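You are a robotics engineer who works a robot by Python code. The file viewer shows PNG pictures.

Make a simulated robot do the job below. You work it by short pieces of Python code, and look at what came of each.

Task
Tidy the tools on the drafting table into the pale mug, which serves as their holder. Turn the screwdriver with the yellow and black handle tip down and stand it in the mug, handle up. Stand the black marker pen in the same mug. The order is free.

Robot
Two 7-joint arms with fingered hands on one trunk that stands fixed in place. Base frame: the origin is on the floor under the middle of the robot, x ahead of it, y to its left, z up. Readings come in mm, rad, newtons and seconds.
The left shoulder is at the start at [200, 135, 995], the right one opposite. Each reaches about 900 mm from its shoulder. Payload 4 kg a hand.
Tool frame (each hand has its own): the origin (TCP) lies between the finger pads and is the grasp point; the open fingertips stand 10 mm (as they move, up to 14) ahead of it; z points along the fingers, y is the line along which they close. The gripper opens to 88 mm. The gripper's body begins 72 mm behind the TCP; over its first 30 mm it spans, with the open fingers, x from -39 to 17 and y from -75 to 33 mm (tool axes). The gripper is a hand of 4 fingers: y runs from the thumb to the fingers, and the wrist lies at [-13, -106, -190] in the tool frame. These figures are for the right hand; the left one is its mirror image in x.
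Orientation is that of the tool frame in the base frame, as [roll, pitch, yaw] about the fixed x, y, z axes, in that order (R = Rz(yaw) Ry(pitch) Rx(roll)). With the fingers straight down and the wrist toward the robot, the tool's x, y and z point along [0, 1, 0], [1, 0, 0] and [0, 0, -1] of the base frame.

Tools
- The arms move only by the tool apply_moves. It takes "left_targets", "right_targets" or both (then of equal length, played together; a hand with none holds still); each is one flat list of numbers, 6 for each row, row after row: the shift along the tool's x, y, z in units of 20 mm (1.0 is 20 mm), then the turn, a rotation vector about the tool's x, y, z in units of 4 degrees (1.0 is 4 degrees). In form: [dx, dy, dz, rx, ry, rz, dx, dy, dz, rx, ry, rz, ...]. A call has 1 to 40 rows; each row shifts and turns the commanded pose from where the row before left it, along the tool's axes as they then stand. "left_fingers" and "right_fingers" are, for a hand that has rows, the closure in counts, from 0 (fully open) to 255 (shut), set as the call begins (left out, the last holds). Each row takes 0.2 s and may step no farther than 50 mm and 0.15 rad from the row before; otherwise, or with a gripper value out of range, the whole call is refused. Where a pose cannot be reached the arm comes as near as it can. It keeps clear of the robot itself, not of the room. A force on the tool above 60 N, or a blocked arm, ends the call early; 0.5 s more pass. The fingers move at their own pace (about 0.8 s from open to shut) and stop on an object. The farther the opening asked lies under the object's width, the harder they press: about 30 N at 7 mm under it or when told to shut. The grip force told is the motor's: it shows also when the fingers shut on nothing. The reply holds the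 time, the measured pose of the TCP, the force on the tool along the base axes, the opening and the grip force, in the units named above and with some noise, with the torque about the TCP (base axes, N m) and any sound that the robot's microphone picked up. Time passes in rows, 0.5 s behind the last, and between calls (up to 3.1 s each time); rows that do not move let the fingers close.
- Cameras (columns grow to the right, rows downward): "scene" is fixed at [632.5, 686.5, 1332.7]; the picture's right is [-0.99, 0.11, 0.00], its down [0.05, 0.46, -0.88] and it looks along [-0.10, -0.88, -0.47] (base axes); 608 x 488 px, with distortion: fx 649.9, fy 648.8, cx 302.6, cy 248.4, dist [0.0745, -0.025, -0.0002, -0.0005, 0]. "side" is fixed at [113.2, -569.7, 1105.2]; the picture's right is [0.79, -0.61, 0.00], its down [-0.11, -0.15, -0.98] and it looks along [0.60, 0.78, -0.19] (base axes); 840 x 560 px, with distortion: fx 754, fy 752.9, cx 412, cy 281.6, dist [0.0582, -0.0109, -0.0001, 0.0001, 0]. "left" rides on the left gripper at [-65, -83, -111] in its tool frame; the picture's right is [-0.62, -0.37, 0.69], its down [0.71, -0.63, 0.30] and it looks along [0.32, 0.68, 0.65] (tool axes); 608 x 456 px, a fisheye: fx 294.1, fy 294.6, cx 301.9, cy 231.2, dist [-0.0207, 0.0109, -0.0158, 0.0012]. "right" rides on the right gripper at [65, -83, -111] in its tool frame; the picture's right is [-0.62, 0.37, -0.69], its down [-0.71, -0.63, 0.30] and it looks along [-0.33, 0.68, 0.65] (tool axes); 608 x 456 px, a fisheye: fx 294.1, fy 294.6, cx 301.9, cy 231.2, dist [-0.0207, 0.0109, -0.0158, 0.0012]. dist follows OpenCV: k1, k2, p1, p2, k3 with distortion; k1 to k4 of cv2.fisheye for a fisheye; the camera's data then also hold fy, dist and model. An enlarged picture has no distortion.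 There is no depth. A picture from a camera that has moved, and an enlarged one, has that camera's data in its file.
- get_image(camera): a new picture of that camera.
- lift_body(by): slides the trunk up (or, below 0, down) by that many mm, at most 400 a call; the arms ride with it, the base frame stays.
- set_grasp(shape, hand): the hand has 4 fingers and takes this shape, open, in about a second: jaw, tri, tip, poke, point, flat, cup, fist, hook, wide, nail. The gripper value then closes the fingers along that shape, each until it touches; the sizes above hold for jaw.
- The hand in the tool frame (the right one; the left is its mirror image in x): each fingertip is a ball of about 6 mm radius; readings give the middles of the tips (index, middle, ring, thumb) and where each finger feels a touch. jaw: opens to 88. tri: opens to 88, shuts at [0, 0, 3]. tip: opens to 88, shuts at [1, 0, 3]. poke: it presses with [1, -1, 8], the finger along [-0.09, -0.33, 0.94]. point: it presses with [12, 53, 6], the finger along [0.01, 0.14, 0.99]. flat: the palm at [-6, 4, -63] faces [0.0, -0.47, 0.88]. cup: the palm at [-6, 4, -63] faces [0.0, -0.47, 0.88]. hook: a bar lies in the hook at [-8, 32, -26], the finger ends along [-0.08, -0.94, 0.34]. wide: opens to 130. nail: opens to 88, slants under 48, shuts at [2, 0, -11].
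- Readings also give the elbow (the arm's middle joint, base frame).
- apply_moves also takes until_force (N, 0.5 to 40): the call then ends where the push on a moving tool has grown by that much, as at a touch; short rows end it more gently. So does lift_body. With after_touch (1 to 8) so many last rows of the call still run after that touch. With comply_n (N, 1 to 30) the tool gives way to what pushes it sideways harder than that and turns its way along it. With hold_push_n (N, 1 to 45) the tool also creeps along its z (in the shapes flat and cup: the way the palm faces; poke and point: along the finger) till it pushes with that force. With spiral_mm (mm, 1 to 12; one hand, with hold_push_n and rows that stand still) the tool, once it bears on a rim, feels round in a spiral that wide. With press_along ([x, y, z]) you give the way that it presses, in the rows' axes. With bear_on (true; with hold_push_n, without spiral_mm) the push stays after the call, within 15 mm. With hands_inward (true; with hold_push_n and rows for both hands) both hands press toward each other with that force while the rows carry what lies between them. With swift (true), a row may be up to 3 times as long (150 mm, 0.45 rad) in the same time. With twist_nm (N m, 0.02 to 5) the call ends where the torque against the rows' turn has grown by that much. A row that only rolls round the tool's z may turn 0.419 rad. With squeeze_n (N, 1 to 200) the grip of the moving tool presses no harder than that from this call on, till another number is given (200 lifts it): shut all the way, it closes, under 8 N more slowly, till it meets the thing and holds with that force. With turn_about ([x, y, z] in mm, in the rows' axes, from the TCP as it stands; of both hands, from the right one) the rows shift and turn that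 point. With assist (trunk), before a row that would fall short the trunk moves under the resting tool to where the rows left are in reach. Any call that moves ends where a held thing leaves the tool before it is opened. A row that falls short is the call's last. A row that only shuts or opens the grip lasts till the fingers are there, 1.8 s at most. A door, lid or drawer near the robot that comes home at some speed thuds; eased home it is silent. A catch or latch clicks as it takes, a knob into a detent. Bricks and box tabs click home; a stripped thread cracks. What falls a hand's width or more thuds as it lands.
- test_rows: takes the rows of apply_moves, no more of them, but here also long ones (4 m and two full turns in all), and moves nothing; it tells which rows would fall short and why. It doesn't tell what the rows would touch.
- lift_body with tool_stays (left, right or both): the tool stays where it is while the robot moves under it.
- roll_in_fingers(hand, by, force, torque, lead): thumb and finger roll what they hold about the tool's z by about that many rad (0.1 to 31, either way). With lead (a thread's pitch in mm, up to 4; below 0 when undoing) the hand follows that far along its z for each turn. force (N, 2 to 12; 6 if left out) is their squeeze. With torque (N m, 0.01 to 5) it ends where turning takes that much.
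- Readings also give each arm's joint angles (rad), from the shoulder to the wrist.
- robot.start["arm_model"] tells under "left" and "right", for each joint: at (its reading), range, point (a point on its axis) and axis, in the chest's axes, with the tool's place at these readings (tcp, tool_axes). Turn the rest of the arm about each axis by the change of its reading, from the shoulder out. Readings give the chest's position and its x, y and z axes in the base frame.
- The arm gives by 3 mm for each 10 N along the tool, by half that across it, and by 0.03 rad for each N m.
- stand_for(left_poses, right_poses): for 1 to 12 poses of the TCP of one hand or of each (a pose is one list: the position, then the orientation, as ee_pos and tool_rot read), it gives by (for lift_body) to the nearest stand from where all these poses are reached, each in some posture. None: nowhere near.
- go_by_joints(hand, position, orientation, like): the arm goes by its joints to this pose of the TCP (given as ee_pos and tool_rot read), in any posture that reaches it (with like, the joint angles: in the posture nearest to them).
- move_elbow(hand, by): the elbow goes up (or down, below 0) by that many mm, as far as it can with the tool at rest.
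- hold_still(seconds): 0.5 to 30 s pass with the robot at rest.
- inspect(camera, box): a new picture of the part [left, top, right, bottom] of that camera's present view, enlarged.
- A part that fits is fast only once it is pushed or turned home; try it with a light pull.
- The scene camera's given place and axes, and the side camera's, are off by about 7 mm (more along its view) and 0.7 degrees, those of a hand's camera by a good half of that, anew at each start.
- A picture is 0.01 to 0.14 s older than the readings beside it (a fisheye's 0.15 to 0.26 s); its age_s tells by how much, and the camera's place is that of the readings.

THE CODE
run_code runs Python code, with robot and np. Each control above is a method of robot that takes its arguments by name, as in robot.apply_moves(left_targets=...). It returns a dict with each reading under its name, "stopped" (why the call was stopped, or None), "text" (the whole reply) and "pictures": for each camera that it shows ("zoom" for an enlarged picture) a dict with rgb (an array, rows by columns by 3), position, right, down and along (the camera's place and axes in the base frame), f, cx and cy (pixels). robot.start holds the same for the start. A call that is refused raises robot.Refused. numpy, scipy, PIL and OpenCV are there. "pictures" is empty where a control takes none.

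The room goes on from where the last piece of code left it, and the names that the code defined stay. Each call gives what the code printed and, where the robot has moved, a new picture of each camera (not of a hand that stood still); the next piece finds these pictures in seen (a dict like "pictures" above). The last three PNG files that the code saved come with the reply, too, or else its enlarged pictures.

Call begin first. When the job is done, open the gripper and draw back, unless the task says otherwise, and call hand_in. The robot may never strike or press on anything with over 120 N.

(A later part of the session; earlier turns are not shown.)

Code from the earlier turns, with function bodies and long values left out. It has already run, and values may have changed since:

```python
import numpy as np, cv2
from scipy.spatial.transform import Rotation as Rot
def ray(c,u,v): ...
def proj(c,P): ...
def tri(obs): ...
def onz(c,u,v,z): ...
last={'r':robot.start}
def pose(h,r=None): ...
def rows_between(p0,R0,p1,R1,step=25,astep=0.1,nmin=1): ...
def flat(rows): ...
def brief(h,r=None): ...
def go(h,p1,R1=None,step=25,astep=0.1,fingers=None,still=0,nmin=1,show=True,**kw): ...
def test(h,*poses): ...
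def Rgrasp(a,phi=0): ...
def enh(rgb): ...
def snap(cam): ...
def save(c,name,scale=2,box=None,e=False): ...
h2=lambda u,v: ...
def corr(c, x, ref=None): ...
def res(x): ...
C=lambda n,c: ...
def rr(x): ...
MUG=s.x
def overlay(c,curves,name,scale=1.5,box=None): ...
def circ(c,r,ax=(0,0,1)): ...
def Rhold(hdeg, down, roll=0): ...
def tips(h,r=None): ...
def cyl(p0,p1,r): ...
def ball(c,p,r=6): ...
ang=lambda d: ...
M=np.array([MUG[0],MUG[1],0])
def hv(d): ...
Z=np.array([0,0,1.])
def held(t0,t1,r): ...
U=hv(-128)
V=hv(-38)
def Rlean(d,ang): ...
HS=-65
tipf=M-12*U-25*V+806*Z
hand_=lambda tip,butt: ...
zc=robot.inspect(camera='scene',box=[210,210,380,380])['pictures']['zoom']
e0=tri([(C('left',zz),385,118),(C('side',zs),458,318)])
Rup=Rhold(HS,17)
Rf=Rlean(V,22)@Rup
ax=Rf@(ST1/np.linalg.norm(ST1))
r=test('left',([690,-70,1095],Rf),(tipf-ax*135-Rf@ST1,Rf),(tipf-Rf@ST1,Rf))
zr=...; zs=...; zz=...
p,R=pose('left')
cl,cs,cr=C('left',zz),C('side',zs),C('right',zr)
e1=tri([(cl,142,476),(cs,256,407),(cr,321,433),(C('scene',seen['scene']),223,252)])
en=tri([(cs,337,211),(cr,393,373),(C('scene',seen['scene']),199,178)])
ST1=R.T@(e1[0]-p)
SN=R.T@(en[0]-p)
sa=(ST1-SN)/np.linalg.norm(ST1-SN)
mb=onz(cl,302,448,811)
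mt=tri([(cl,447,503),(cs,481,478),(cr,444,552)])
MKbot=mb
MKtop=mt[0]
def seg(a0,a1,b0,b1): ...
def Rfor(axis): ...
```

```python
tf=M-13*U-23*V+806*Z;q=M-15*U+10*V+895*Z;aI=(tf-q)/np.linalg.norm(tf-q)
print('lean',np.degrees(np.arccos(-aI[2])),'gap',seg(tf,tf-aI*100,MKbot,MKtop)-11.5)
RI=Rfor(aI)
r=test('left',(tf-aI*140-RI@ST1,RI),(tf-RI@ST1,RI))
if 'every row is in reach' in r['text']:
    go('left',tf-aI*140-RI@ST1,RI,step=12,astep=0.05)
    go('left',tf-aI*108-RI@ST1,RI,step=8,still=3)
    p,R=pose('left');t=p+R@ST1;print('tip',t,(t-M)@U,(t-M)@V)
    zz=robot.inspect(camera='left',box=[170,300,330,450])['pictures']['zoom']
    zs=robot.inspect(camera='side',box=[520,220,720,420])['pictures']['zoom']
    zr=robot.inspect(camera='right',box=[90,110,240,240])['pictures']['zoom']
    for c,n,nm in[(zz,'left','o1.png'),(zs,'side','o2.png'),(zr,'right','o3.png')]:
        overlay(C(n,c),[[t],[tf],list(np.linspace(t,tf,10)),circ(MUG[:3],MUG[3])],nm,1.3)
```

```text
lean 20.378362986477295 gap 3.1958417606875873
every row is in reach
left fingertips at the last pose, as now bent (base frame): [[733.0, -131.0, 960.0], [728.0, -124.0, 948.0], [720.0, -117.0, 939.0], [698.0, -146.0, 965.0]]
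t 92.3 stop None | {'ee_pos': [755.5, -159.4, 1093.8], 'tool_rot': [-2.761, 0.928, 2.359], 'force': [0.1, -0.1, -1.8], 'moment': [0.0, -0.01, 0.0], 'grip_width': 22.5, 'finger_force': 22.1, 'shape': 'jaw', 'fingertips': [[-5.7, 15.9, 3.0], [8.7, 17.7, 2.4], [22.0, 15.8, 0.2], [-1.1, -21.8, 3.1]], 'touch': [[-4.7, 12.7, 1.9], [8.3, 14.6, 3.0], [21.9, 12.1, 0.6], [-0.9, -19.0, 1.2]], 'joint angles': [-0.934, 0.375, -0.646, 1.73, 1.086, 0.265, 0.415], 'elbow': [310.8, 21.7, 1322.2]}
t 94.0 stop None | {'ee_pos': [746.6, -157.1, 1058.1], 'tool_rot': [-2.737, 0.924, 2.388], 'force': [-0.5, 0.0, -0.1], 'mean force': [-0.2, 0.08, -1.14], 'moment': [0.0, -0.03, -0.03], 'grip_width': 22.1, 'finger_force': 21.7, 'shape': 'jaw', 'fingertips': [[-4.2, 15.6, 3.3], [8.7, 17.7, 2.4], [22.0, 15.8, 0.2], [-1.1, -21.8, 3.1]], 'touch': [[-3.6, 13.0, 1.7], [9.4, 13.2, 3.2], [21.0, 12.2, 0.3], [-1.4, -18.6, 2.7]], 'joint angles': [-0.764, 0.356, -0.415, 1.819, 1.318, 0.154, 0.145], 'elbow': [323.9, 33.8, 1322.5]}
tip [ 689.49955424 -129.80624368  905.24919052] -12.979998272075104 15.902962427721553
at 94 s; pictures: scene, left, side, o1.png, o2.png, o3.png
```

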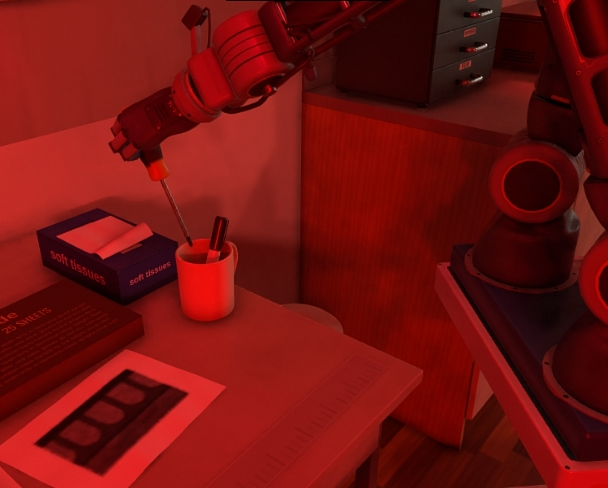

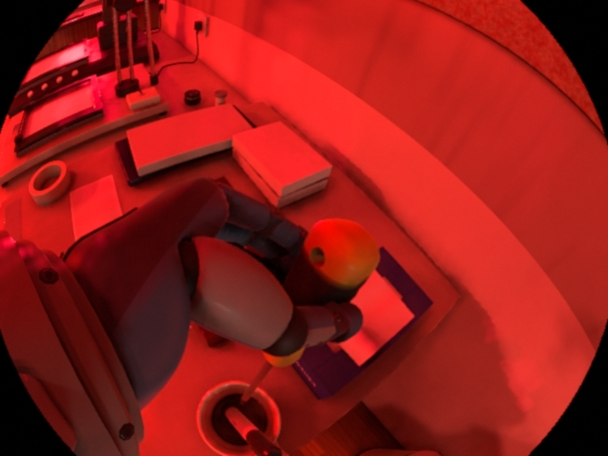

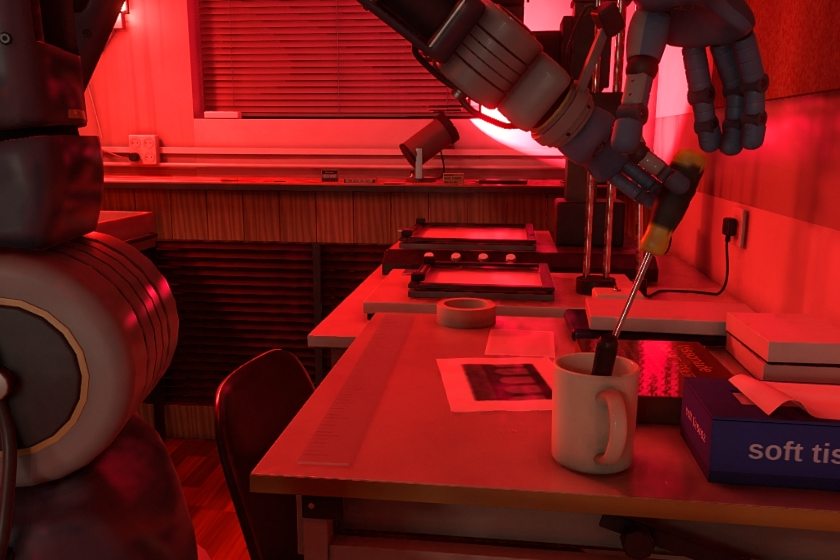

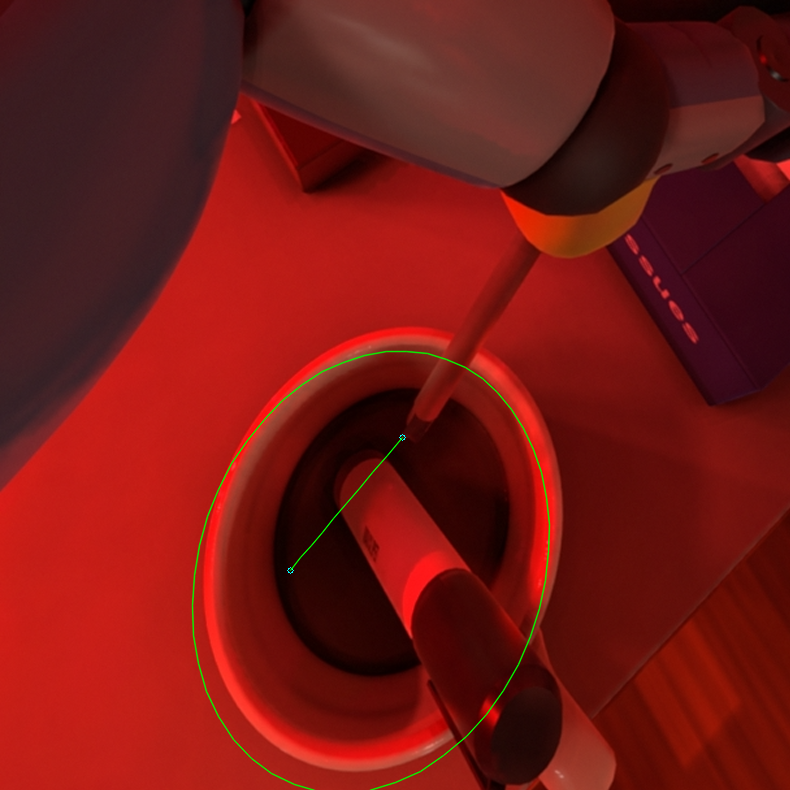

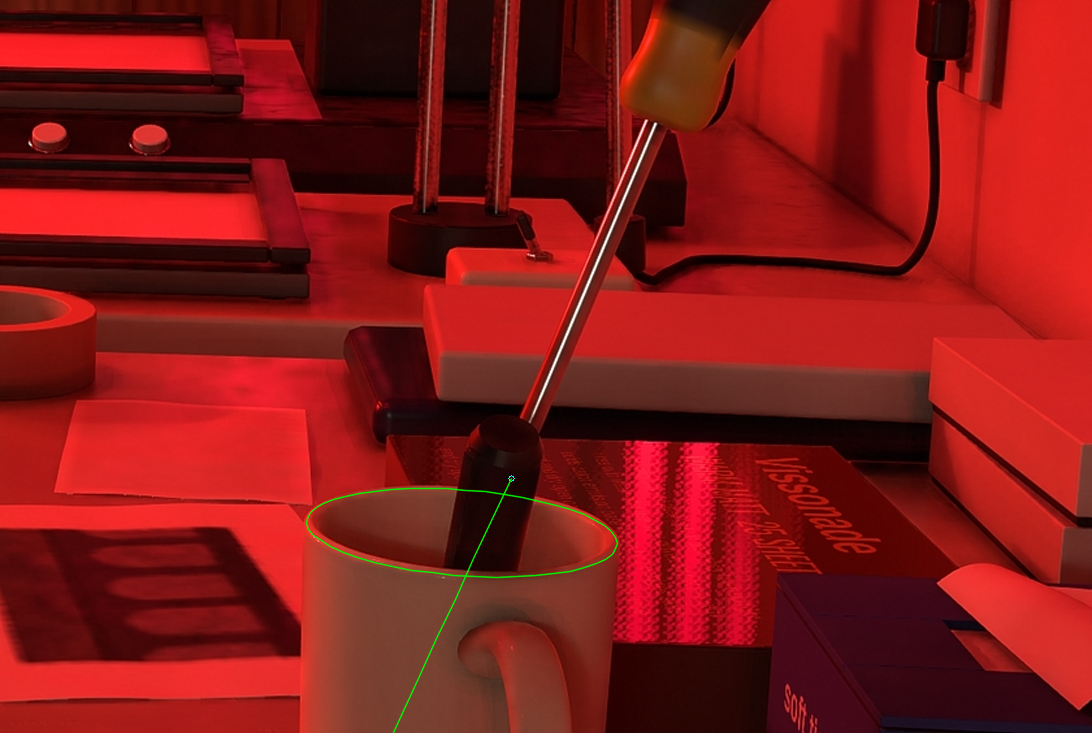

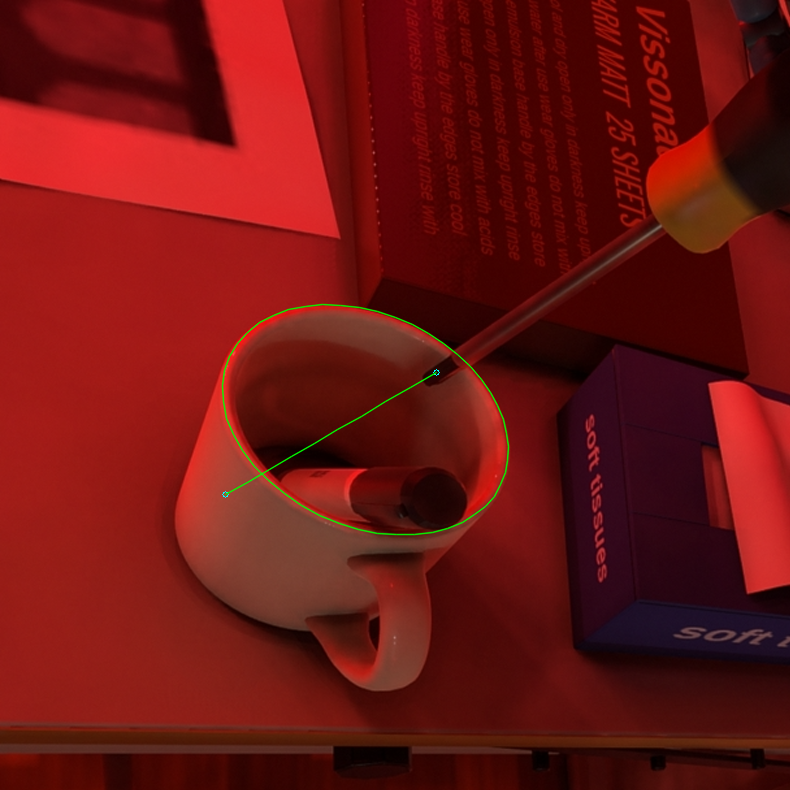

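```python
zc=robot.inspect(camera='scene',box=[130,150,260,280])['pictures']['zoom']
s13=lambda u,v:((u+.5)/1.3-.5,(v+.5)/1.3-.5)
et=tri([(C('right',zr),*s13(424,381)),(C('scene',seen['scene']),191,246)])
en=tri([(C('right',zr),*s13(668,223)),(C('side',zs),*s13(657,120)),(C('scene',seen['scene']),161,177)])
p,R=pose('left')
print(et,p+R@ST1,en,p+R@SN)
for P in(et[0],en[0]):print((P-M)@U,(P-M)@V,P[2])
```

```text
(array([ 686.6, -129.9,  903.5]), [1.3, 1.3]) [ 689.49955424 -129.80624368  905.24919052] (array([ 718.8, -148.2,  999.1]), [2.5, 1.0, 2.6]) [ 718.43753247 -148.56435757  997.26753966]
-11.120973445484115 13.67580465930439 903.5
-16.52467615996727 50.31635592390032 999.1
at 94 s; pictures: 140_zoom.png
```

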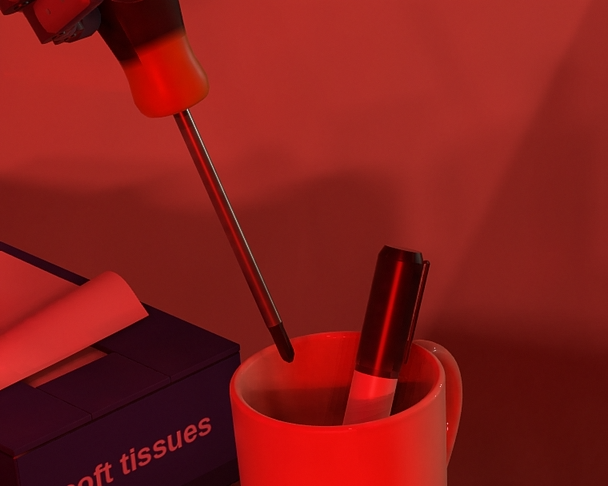

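```python
ST1=R.T@((et[0]*2+(p+R@ST1))/3-p)
tf=M-14*U-22*V+806*Z
r=go('left',tf-aI*27-RI@ST1,RI,step=5,until_force=2.5,still=2)
p,R=pose('left');t=p+R@ST1;print('tip',t,(t-M)@U,(t-M)@V)
zz=robot.inspect(camera='left',box=[150,280,350,455])['pictures']['zoom']
zs=robot.inspect(camera='side',box=[520,220,720,420])['pictures']['zoom']
zr=robot.inspect(camera='right',box=[90,110,240,240])['pictures']['zoom']
```

```text
t 97.8 stop None | {'ee_pos': [726.6, -139.3, 987.7], 'tool_rot': [-2.749, 0.925, 2.372], 'force': [-0.9, 0.0, -0.5], 'mean force': [-0.17, -0.15, -0.95], 'moment': [-0.01, -0.01, -0.02], 'grip_width': 21.6, 'finger_force': 21.8, 'shape': 'jaw', 'fingertips': [[-4.2, 15.6, 3.3], [8.7, 17.7, 2.4], [22.0, 15.8, 0.2], [0.4, -21.6, 1.4]], 'touch': [[-3.7, 12.7, 2.4], [9.0, 14.4, 4.1], [22.1, 12.3, 1.2], [0.1, -18.4, 1.1]], 'joint angles': [-0.946, 0.456, -0.658, 2.007, 2.279, 0.333, -0.764], 'elbow': [328.2, 1.6, 1304.1]}
tip [ 668.62495253 -110.99339102  833.47503586] -14.953040389381501 -12.128796817210322
at 98 s; pictures: scene, left, side, 142_zoom.png, 143_zoom.png, 144_zoom.png
```

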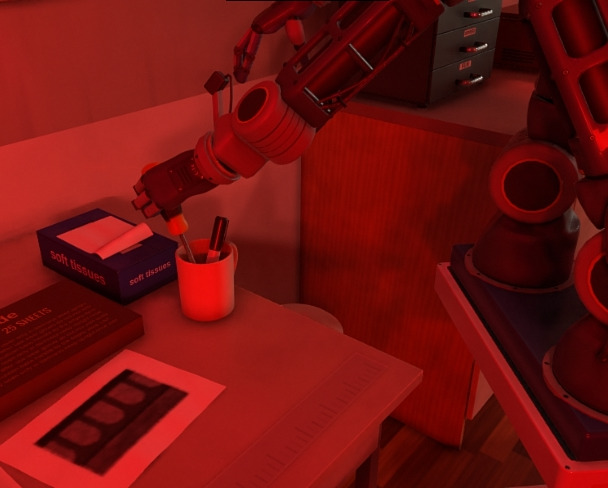

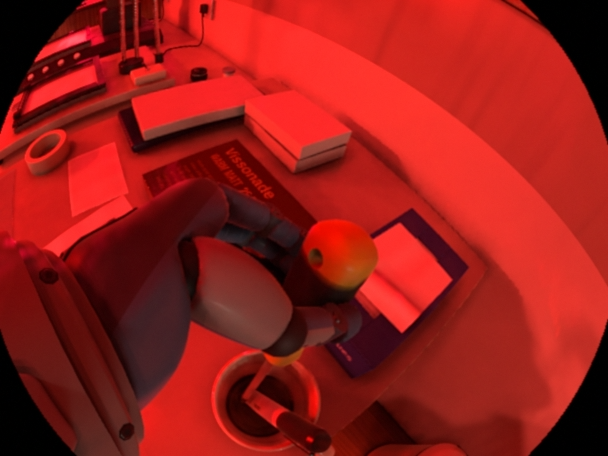

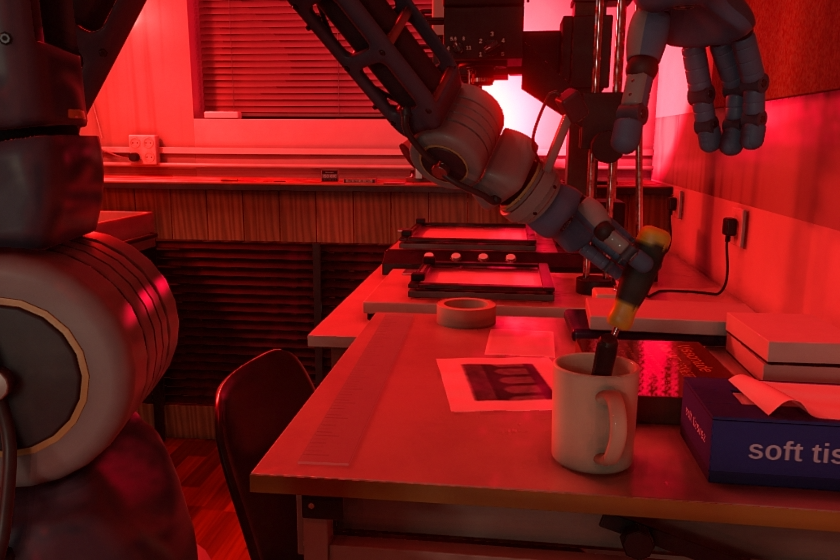

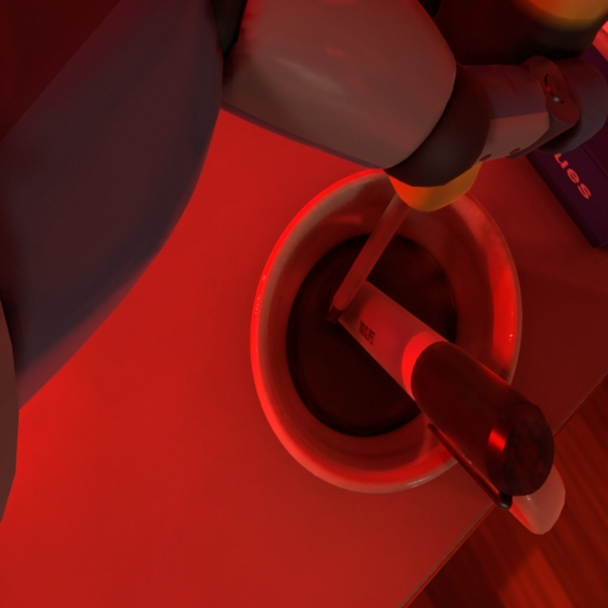

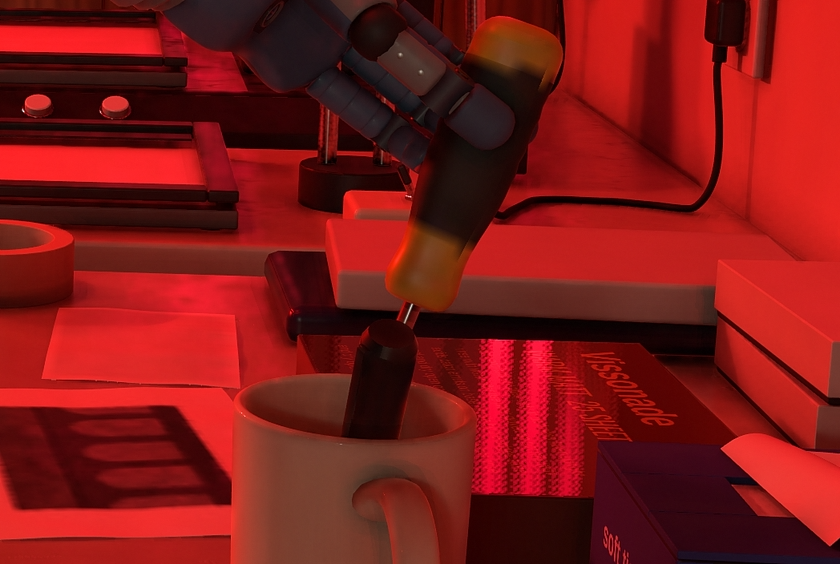

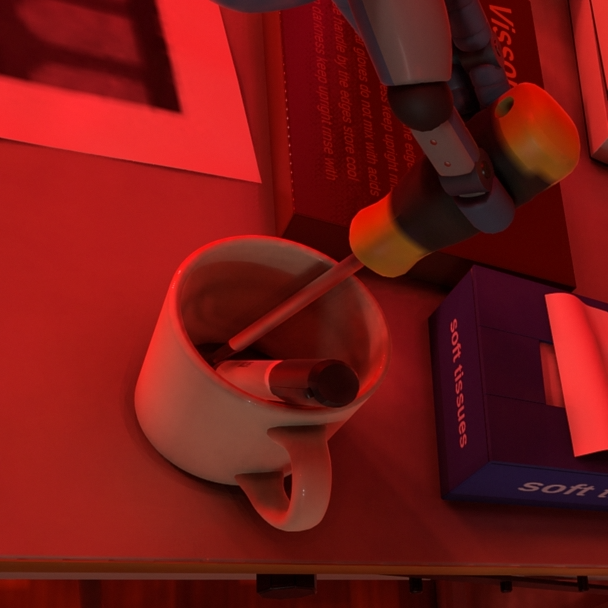

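```python
r=go('left',tf-aI*8-RI@ST1,RI,step=3,until_force=2.5,still=1)
if not r['stopped']:
    p,R=pose('left')
    r=go('left',p+aI*5-[0,0,9],RI,step=1.2,until_force=2.0)
p,R=pose('left');t=p+R@ST1;print('tip',t,(t-M)@U,(t-M)@V)
zz=robot.inspect(camera='left',box=[150,280,350,455])['pictures']['zoom']
zc=robot.inspect(camera='scene',box=[130,170,270,330])['pictures']['zoom']
zr=robot.inspect(camera='right',box=[90,110,240,240])['pictures']['zoom']
```

```text
t 99.9 stop None | {'ee_pos': [719.3, -134.2, 965.6], 'tool_rot': [-2.749, 0.925, 2.372], 'force': [-0.2, -0.1, -0.9], 'moment': [-0.01, -0.03, 0.01], 'grip_width': 21.6, 'finger_force': 21.9, 'shape': 'jaw', 'fingertips': [[-4.2, 15.6, 3.3], [8.7, 17.7, 2.4], [22.0, 15.8, 0.2], [0.4, -21.6, 1.4]], 'touch': [[-3.1, 12.7, 2.4], [8.8, 14.4, 3.2], [21.7, 12.1, 1.0], [0.2, -17.3, 1.1]], 'joint angles': [-0.988, 0.501, -0.716, 2.054, 2.374, 0.407, -0.833], 'elbow': [330.0, -19.9, 1296.6]}
t 101.5 stop stopped in row 5 (left hand): the force on the tool changed by as much as was asked; the commanded pose now lies on the row's line, as far along as the tool got | {'ee_pos': [719.0, -134.9, 963.5], 'tool_rot': [-2.747, 0.923, 2.374], 'force': [-0.4, -0.6, -0.2], 'moment': [-0.04, 0.02, 0.01], 'grip_width': 21.6, 'finger_force': 21.7, 'shape': 'jaw', 'fingertips': [[-4.2, 15.6, 3.3], [8.7, 17.7, 2.4], [22.0, 15.8, 0.2], [0.4, -21.6, 1.4]], 'touch': [[-4.2, 13.0, 1.1], [9.0, 14.0, 3.9], [21.5, 11.9, 1.4], [0.1, -18.1, 2.5]], 'joint angles': [-0.997, 0.508, -0.723, 2.061, 2.386, 0.415, -0.841], 'elbow': [329.5, -19.6, 1294.6]}
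tip [ 660.66272096 -106.53614021  809.42221725] -13.563362731413987 -21.147278529147943
at 102 s; pictures: scene, left, side, 148_zoom.png, 149_zoom.png, 150_zoom.png
```

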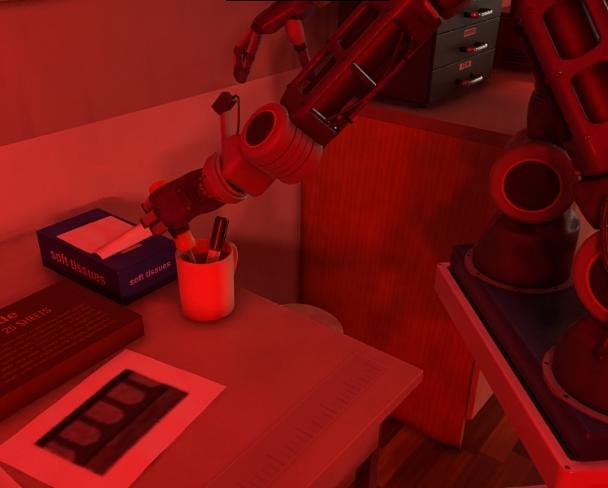

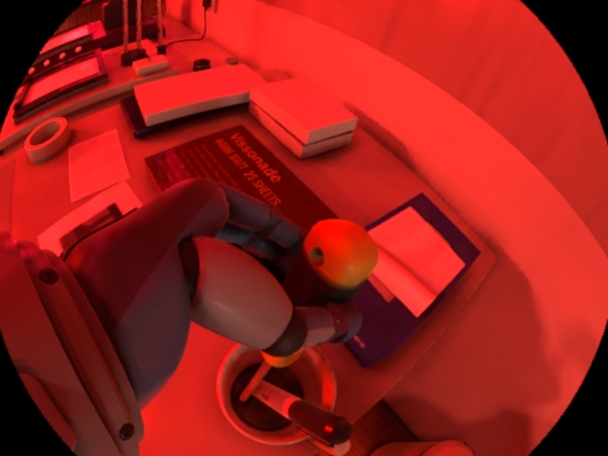

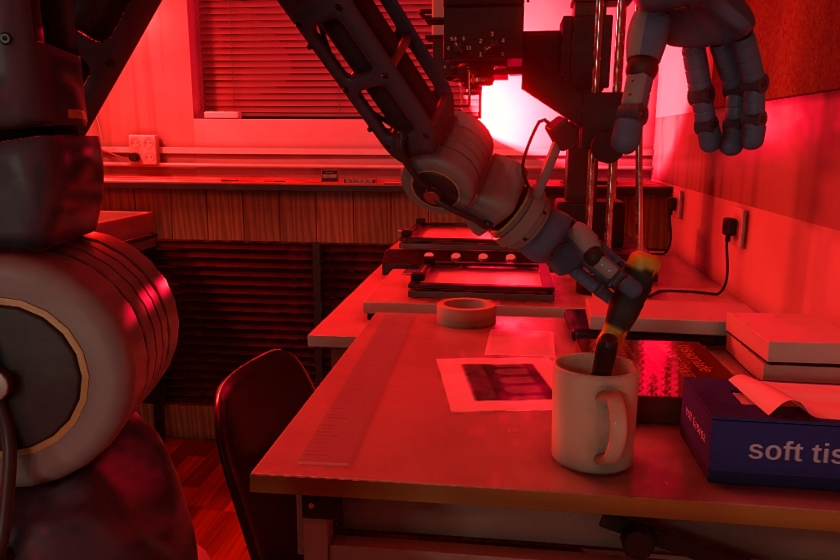

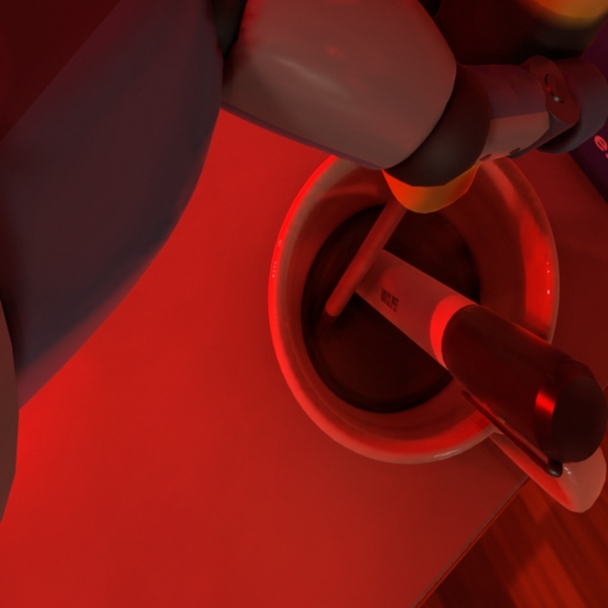

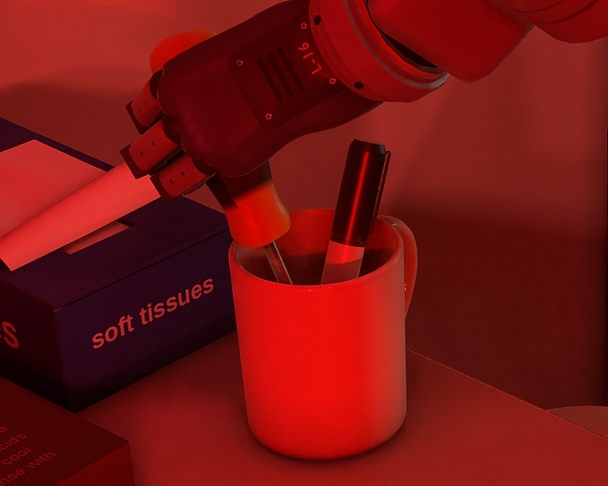

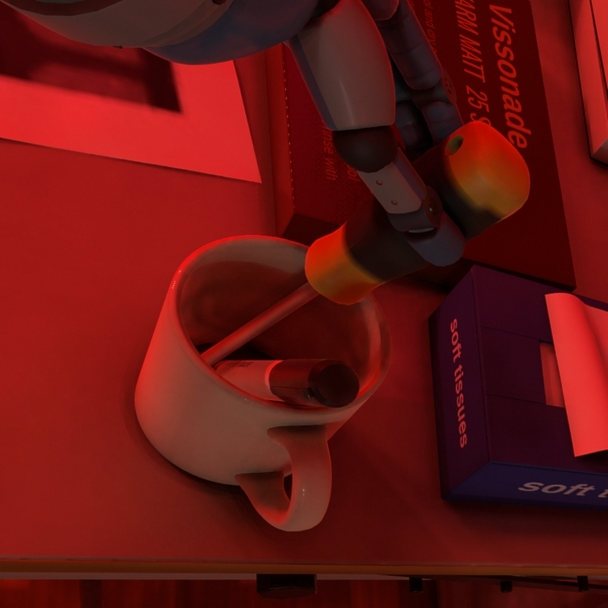

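```python
r=robot.hold_still(seconds=1.5);last['r']=r;brief('left')
zs=robot.inspect(camera='side',box=[540,230,690,400])['pictures']['zoom']
p,R=pose('left')
en=tri([(C('scene',zc),267,236),(C('right',zr),322,283)])
print('neck',en,p+R@SN,(en[0]-M)@U,(en[0]-M)@V)
t=p+R@ST1;n=p+R@SN;a=(t-n)/np.linalg.norm(t-n)
for c,nm,f in[(zc,'scene','o1.png'),(zr,'right','o2.png'),(zs,'side','o3.png')]:
    overlay(C(nm,c),[[t],list(np.linspace(t,t-a*202,10)),circ(n-a*6,13,a),circ(t-a*185,16,a),circ(MUG[:3],MUG[3])],f,1.3)
```

```text
t 103.0 stop None | {'ee_pos': [719.1, -135.0, 963.6], 'tool_rot': [-2.757, 0.929, 2.367], 'force': [0.2, 0.3, 0.7], 'mean force': [0.21, -0.1, -0.02], 'moment': [-0.01, 0.03, -0.02], 'grip_width': 21.6, 'finger_force': 22.5, 'shape': 'jaw', 'fingertips': [[-4.2, 15.6, 3.3], [8.7, 17.7, 2.4], [22.0, 15.8, 0.2], [0.4, -21.6, 1.4]], 'touch': [[-4.2, 12.6, 2.4], [8.8, 13.9, 4.5], [22.0, 12.0, 0.7], [0.4, -18.0, 1.8]], 'joint angles': [-1.005, 0.511, -0.733, 2.065, 2.403, 0.424, -0.853], 'elbow': [327.0, -19.4, 1296.1]}
neck (array([ 689.9, -125.8,  902.7]), [2.0, 2.0]) [ 691.7083449  -126.00728543  902.48209497] -16.383500403846323 13.752028097371332
at 103 s; pictures: scene, side, o1.png, o2.png, o3.png
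```

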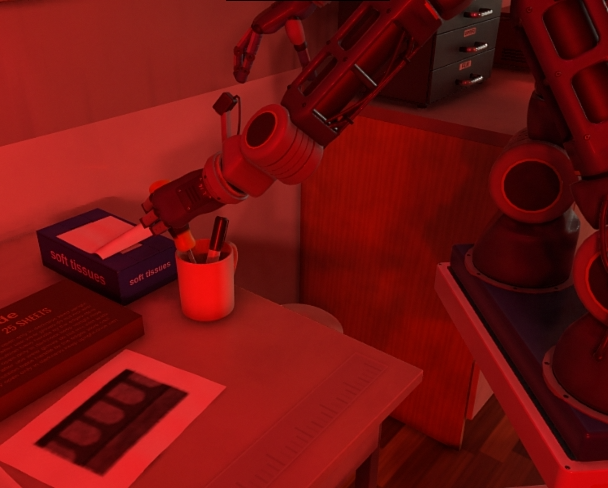

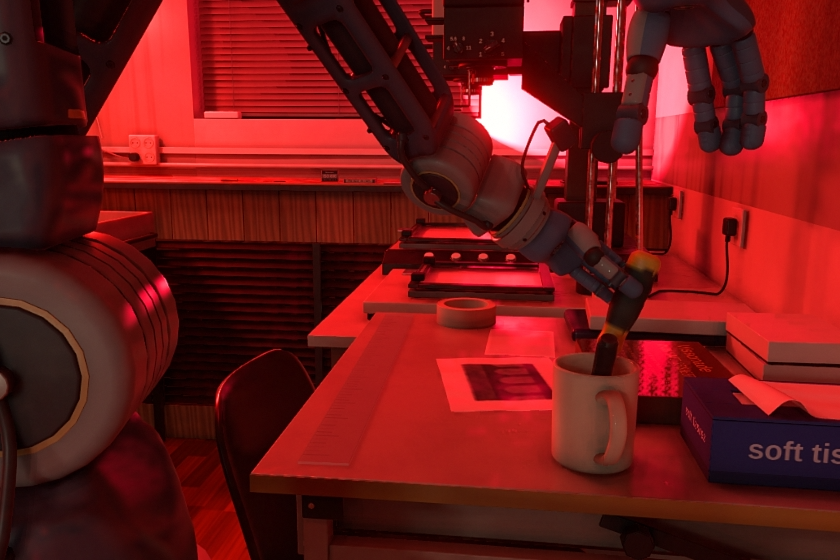

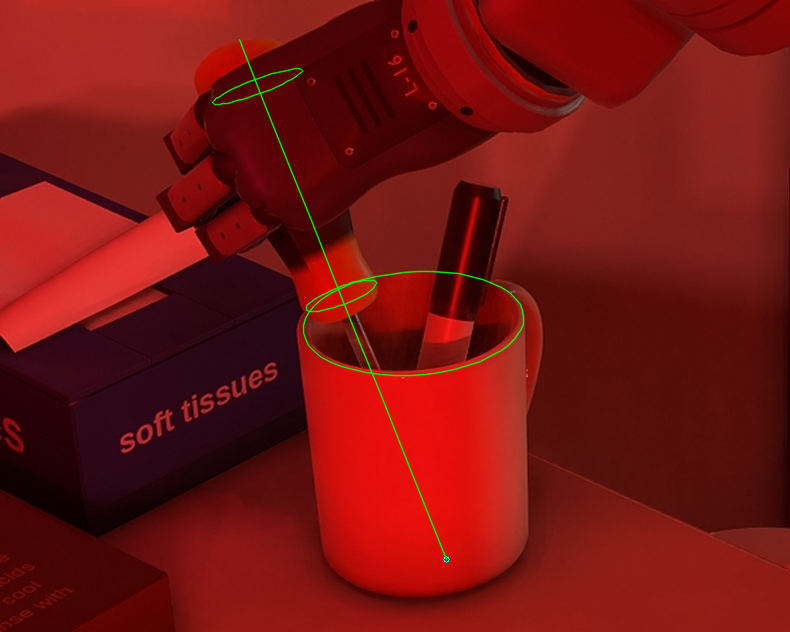

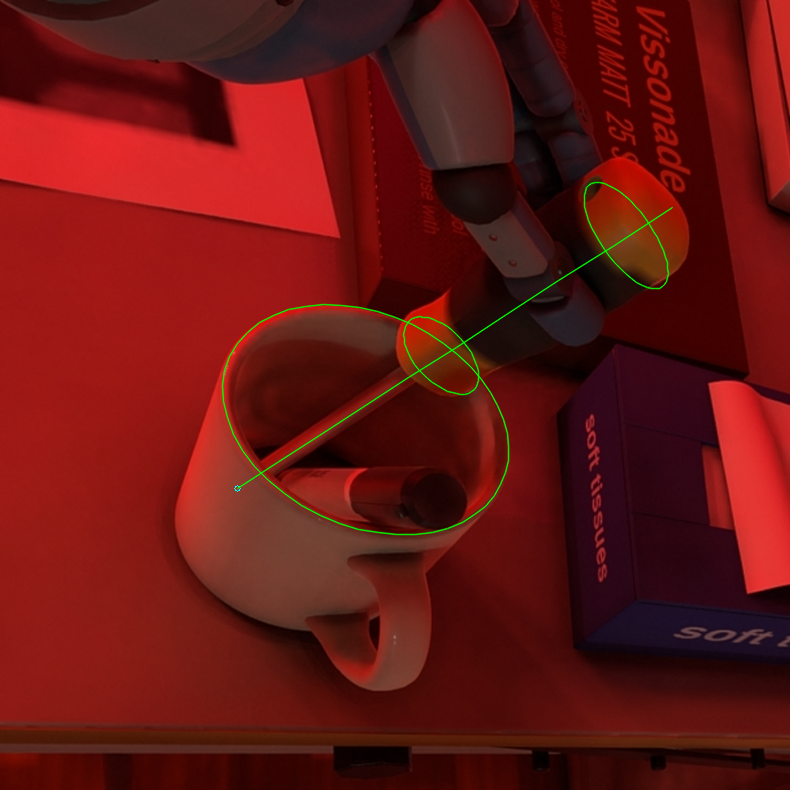

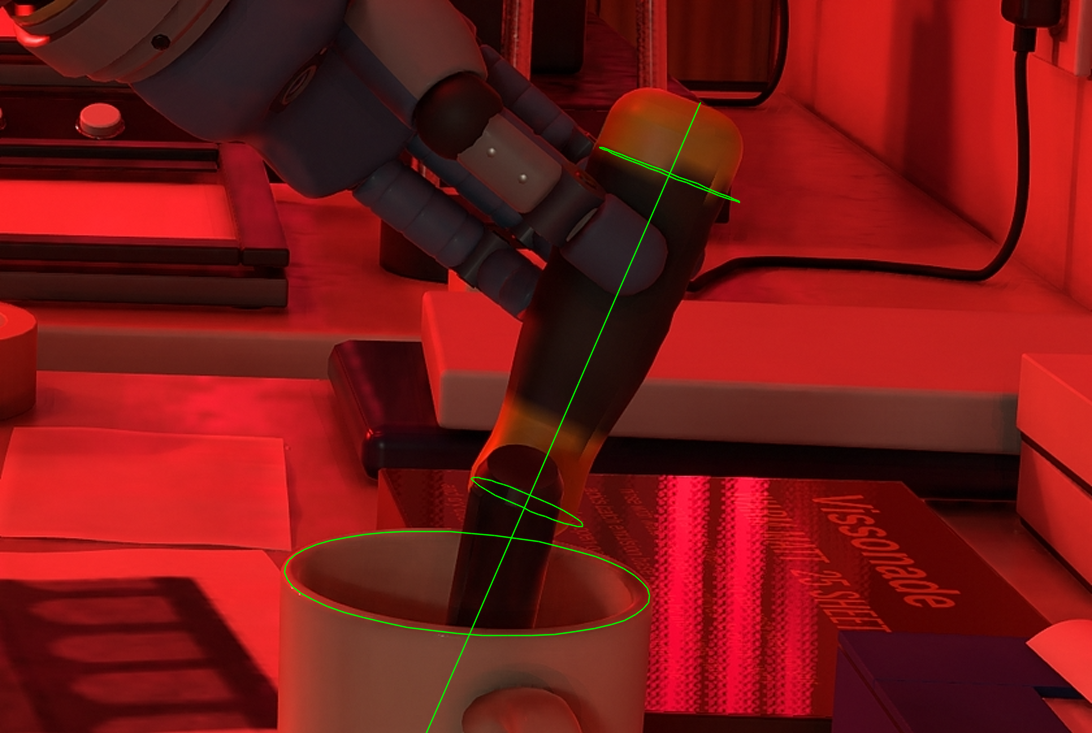

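```python
p,R=pose('left')
SN=R.T@(np.array([689.9,-125.8,902.7])*0.6+(p+R@SN)*0.4-p)
sa=(ST1-SN)/np.linalg.norm(ST1-SN);Ls=np.linalg.norm(ST1-SN)
def state():
    p,R=pose('left');t=p+R@ST1;n=p+R@SN
    print('tip',np.round([(t-M)@U,(t-M)@V,t[2]],1),'neck',np.round([(n-M)@U,(n-M)@V,n[2]],1),'lean',np.degrees(np.arccos((n-t)[2]/Ls)).round(1),'gap',round(seg(t,n,MKbot,MKtop)-11.5,1))
def place(u0,v0,z0,u1,v1):
    global R
    p,R=pose('left')
    t=M+u0*U+v0*V+z0*Z;n=M+u1*U+v1*V+(z0+np.sqrt(Ls**2-(u1-u0)**2-(v1-v0)**2))*Z
    Rn=Rfor(t-n);return t-Rn@ST1,Rn
state()
go('left',p+[0,0,2.5],R,step=2,still=1);state()
pp,Rn=place(-12.5,-26.5,811.5,-12.5,16)
r=go('left',pp,Rn,step=1.5,astep=0.012,until_force=2.5,still=3);state()
zz=robot.inspect(camera='left',box=[170,290,370,455])['pictures']['zoom']
zc=robot.inspect(camera='scene',box=[140,190,250,300])['pictures']['zoom']
zr=robot.inspect(camera='right',box=[90,110,240,240])['pictures']['zoom']
```

```text
tip [-14.3 -20.  809. ] neck [-16.8  14.4 902.6] lean 20.2 gap 2.5
t 104.1 stop None | {'ee_pos': [719.3, -134.7, 965.9], 'tool_rot': [-2.757, 0.929, 2.367], 'force': [0.4, 0.1, -0.2], 'moment': [-0.09, 0.01, 0.0], 'grip_width': 21.6, 'finger_force': 22.2, 'shape': 'jaw', 'fingertips': [[-4.2, 15.6, 3.3], [8.7, 17.7, 2.4], [22.0, 15.8, 0.2], [0.4, -21.6, 1.4]], 'touch': [[-3.7, 12.8, 2.1], [8.1, 13.6, 4.4], [22.5, 11.4, 0.9], [-0.6, -18.0, 2.2]], 'joint angles': [-1.002, 0.504, -0.731, 2.061, 2.393, 0.419, -0.848], 'elbow': [327.9, -19.5, 1297.1]}
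tip [-14.7 -20.  811.3] neck [-17.1  14.3 904.9] lean 20.2 gap 3.4
t 106.4 stop None | {'ee_pos': [721.5, -144.7, 961.2], 'tool_rot': [-2.776, 0.84, 2.338], 'force': [-0.2, 0.3, -1.5], 'mean force': [-0.16, 0.15, -1.0], 'moment': [-0.01, -0.06, 0.0], 'grip_width': 21.6, 'finger_force': 22.0, 'shape': 'jaw', 'fingertips': [[-4.2, 15.6, 3.3], [8.7, 17.7, 2.4], [22.0, 15.8, 0.2], [0.4, -21.6, 1.4]], 'touch': [[-5.4, 13.1, 2.3], [9.2, 13.5, 3.7], [22.3, 12.1, 0.9], [0.4, -17.3, 1.9]], 'joint angles': [-0.92, 0.483, -0.6, 1.991, 2.203, 0.269, -0.724], 'elbow': [335.9, -4.4, 1301.9]}
tip [-12.6 -25.4 812.4] neck [-12.4  16.9 902.7] lean 25.1 gap 3.8
at 106 s; pictures: scene, left, side, 157_zoom.png, 158_zoom.png, 159_zoom.png
```

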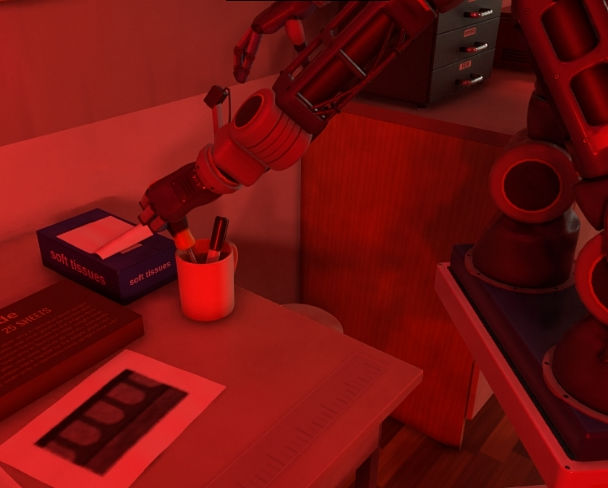

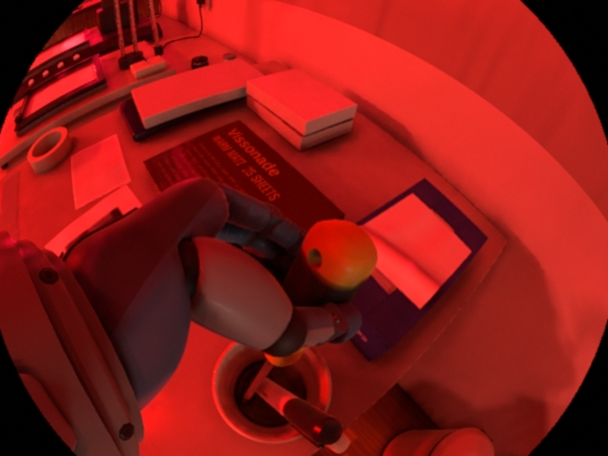

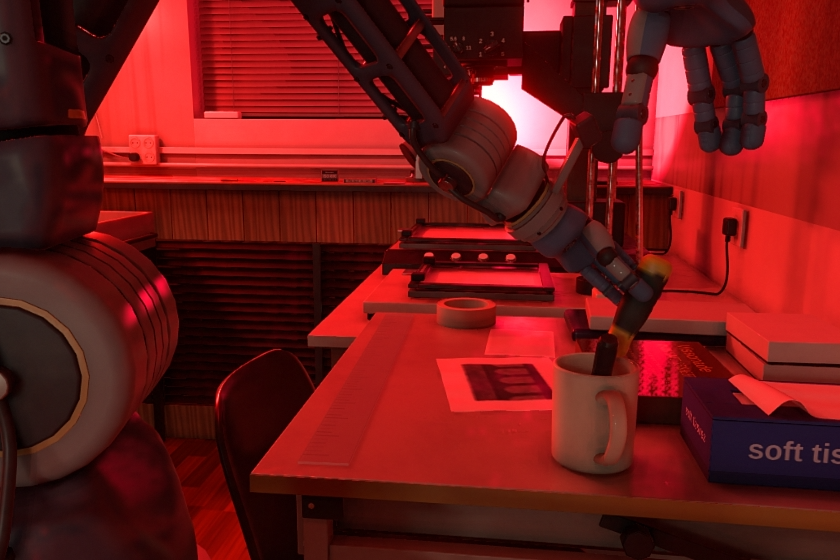

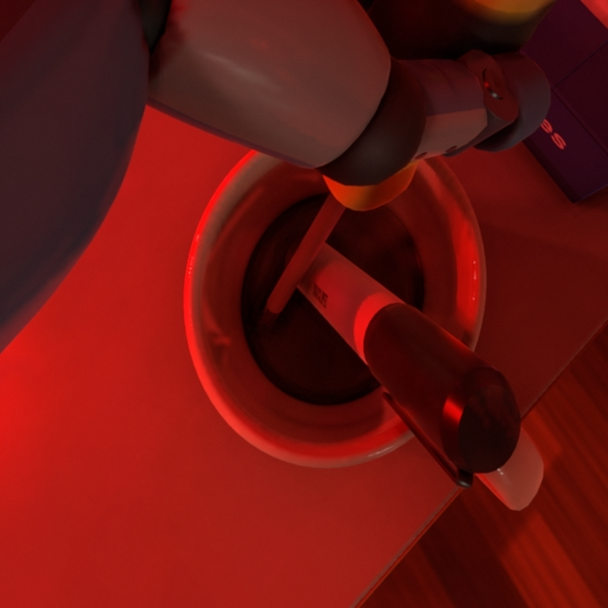

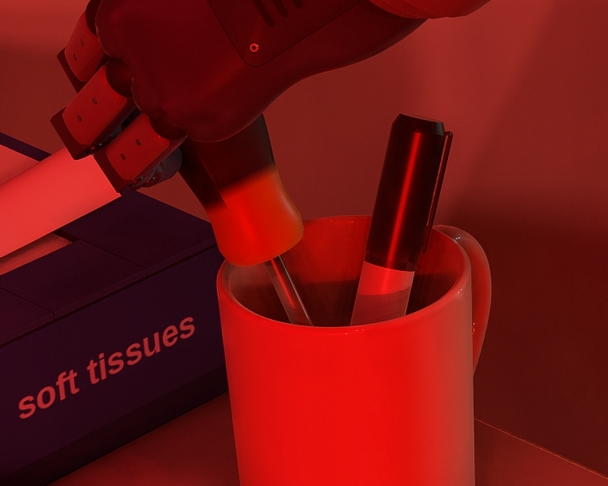

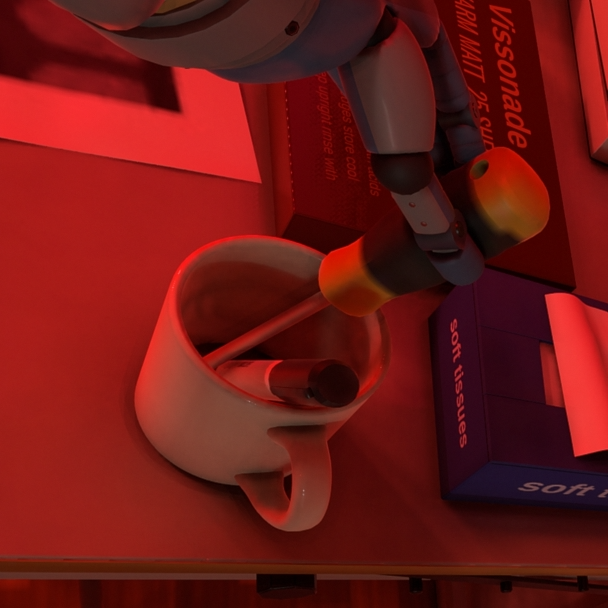

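```python
pp,Rn=place(-11,-29,810.5,-9.5,17.5)
r=go('left',pp,Rn,step=1.0,astep=0.008,until_force=2.0,still=2);state()
if not r['stopped']:
    p,R=pose('left')
    r=go('left',p+[0,0,-5],R,step=0.7,until_force=1.8);state()
r=robot.hold_still(seconds=1.0);last['r']=r;brief('left')
zz=robot.inspect(camera='left',box=[170,290,370,455])['pictures']['zoom']
zc=robot.inspect(camera='scene',box=[140,190,250,300])['pictures']['zoom']
zs=robot.inspect(camera='side',box=[545,280,675,400])['pictures']['zoom']
```

```text
t 108.8 stop stopped in row 10 (left hand): the force on the tool changed by as much as was asked; the commanded pose now lies on the row's line, as far along as the tool got | {'ee_pos': [720.9, -149.5, 955.3], 'tool_rot': [-2.787, 0.787, 2.322], 'force': [1.0, -0.2, 1.1], 'mean force': [0.05, -1.15, 1.09], 'moment': [-0.03, -0.01, 0.02], 'grip_width': 21.8, 'finger_force': 22.1, 'shape': 'jaw', 'fingertips': [[-4.2, 15.6, 3.3], [9.8, 17.0, 2.8], [24.3, 16.3, -0.4], [0.4, -21.6, 1.4]], 'touch': [[-2.8, 13.1, 1.8], [10.0, 14.4, 3.6], [22.7, 12.3, 0.9], [0.5, -18.0, 2.8]], 'joint angles': [-0.845, 0.473, -0.487, 1.96, 2.066, 0.178, -0.632], 'elbow': [337.3, 0.0, 1302.5]}
tip [-11.4 -30.5 810.5] neck [ -9.4  16.4 898.4] lean 28.1 gap 3.6
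t 109.8 stop None | {'ee_pos': [720.8, -149.5, 955.2], 'tool_rot': [-2.787, 0.787, 2.322], 'force': [0.9, -0.5, -0.3], 'mean force': [0.33, -0.27, 0.3], 'moment': [-0.01, -0.03, -0.01], 'grip_width': 21.8, 'finger_force': 21.9, 'shape': 'jaw', 'fingertips': [[-4.2, 15.6, 3.3], [9.8, 17.0, 2.8], [24.3, 16.3, -0.4], [0.4, -21.6, 1.4]], 'touch': [[-3.4, 12.8, 2.1], [9.5, 13.6, 2.6], [23.3, 12.6, 1.7], [-0.4, -18.0, 1.7]], 'joint angles': [-0.845, 0.473, -0.487, 1.96, 2.066, 0.178, -0.632], 'elbow': [337.3, 0.0, 1302.5]}
at 110 s; pictures: scene, left, side, 163_zoom.png, 164_zoom.png, 165_zoom.png
```

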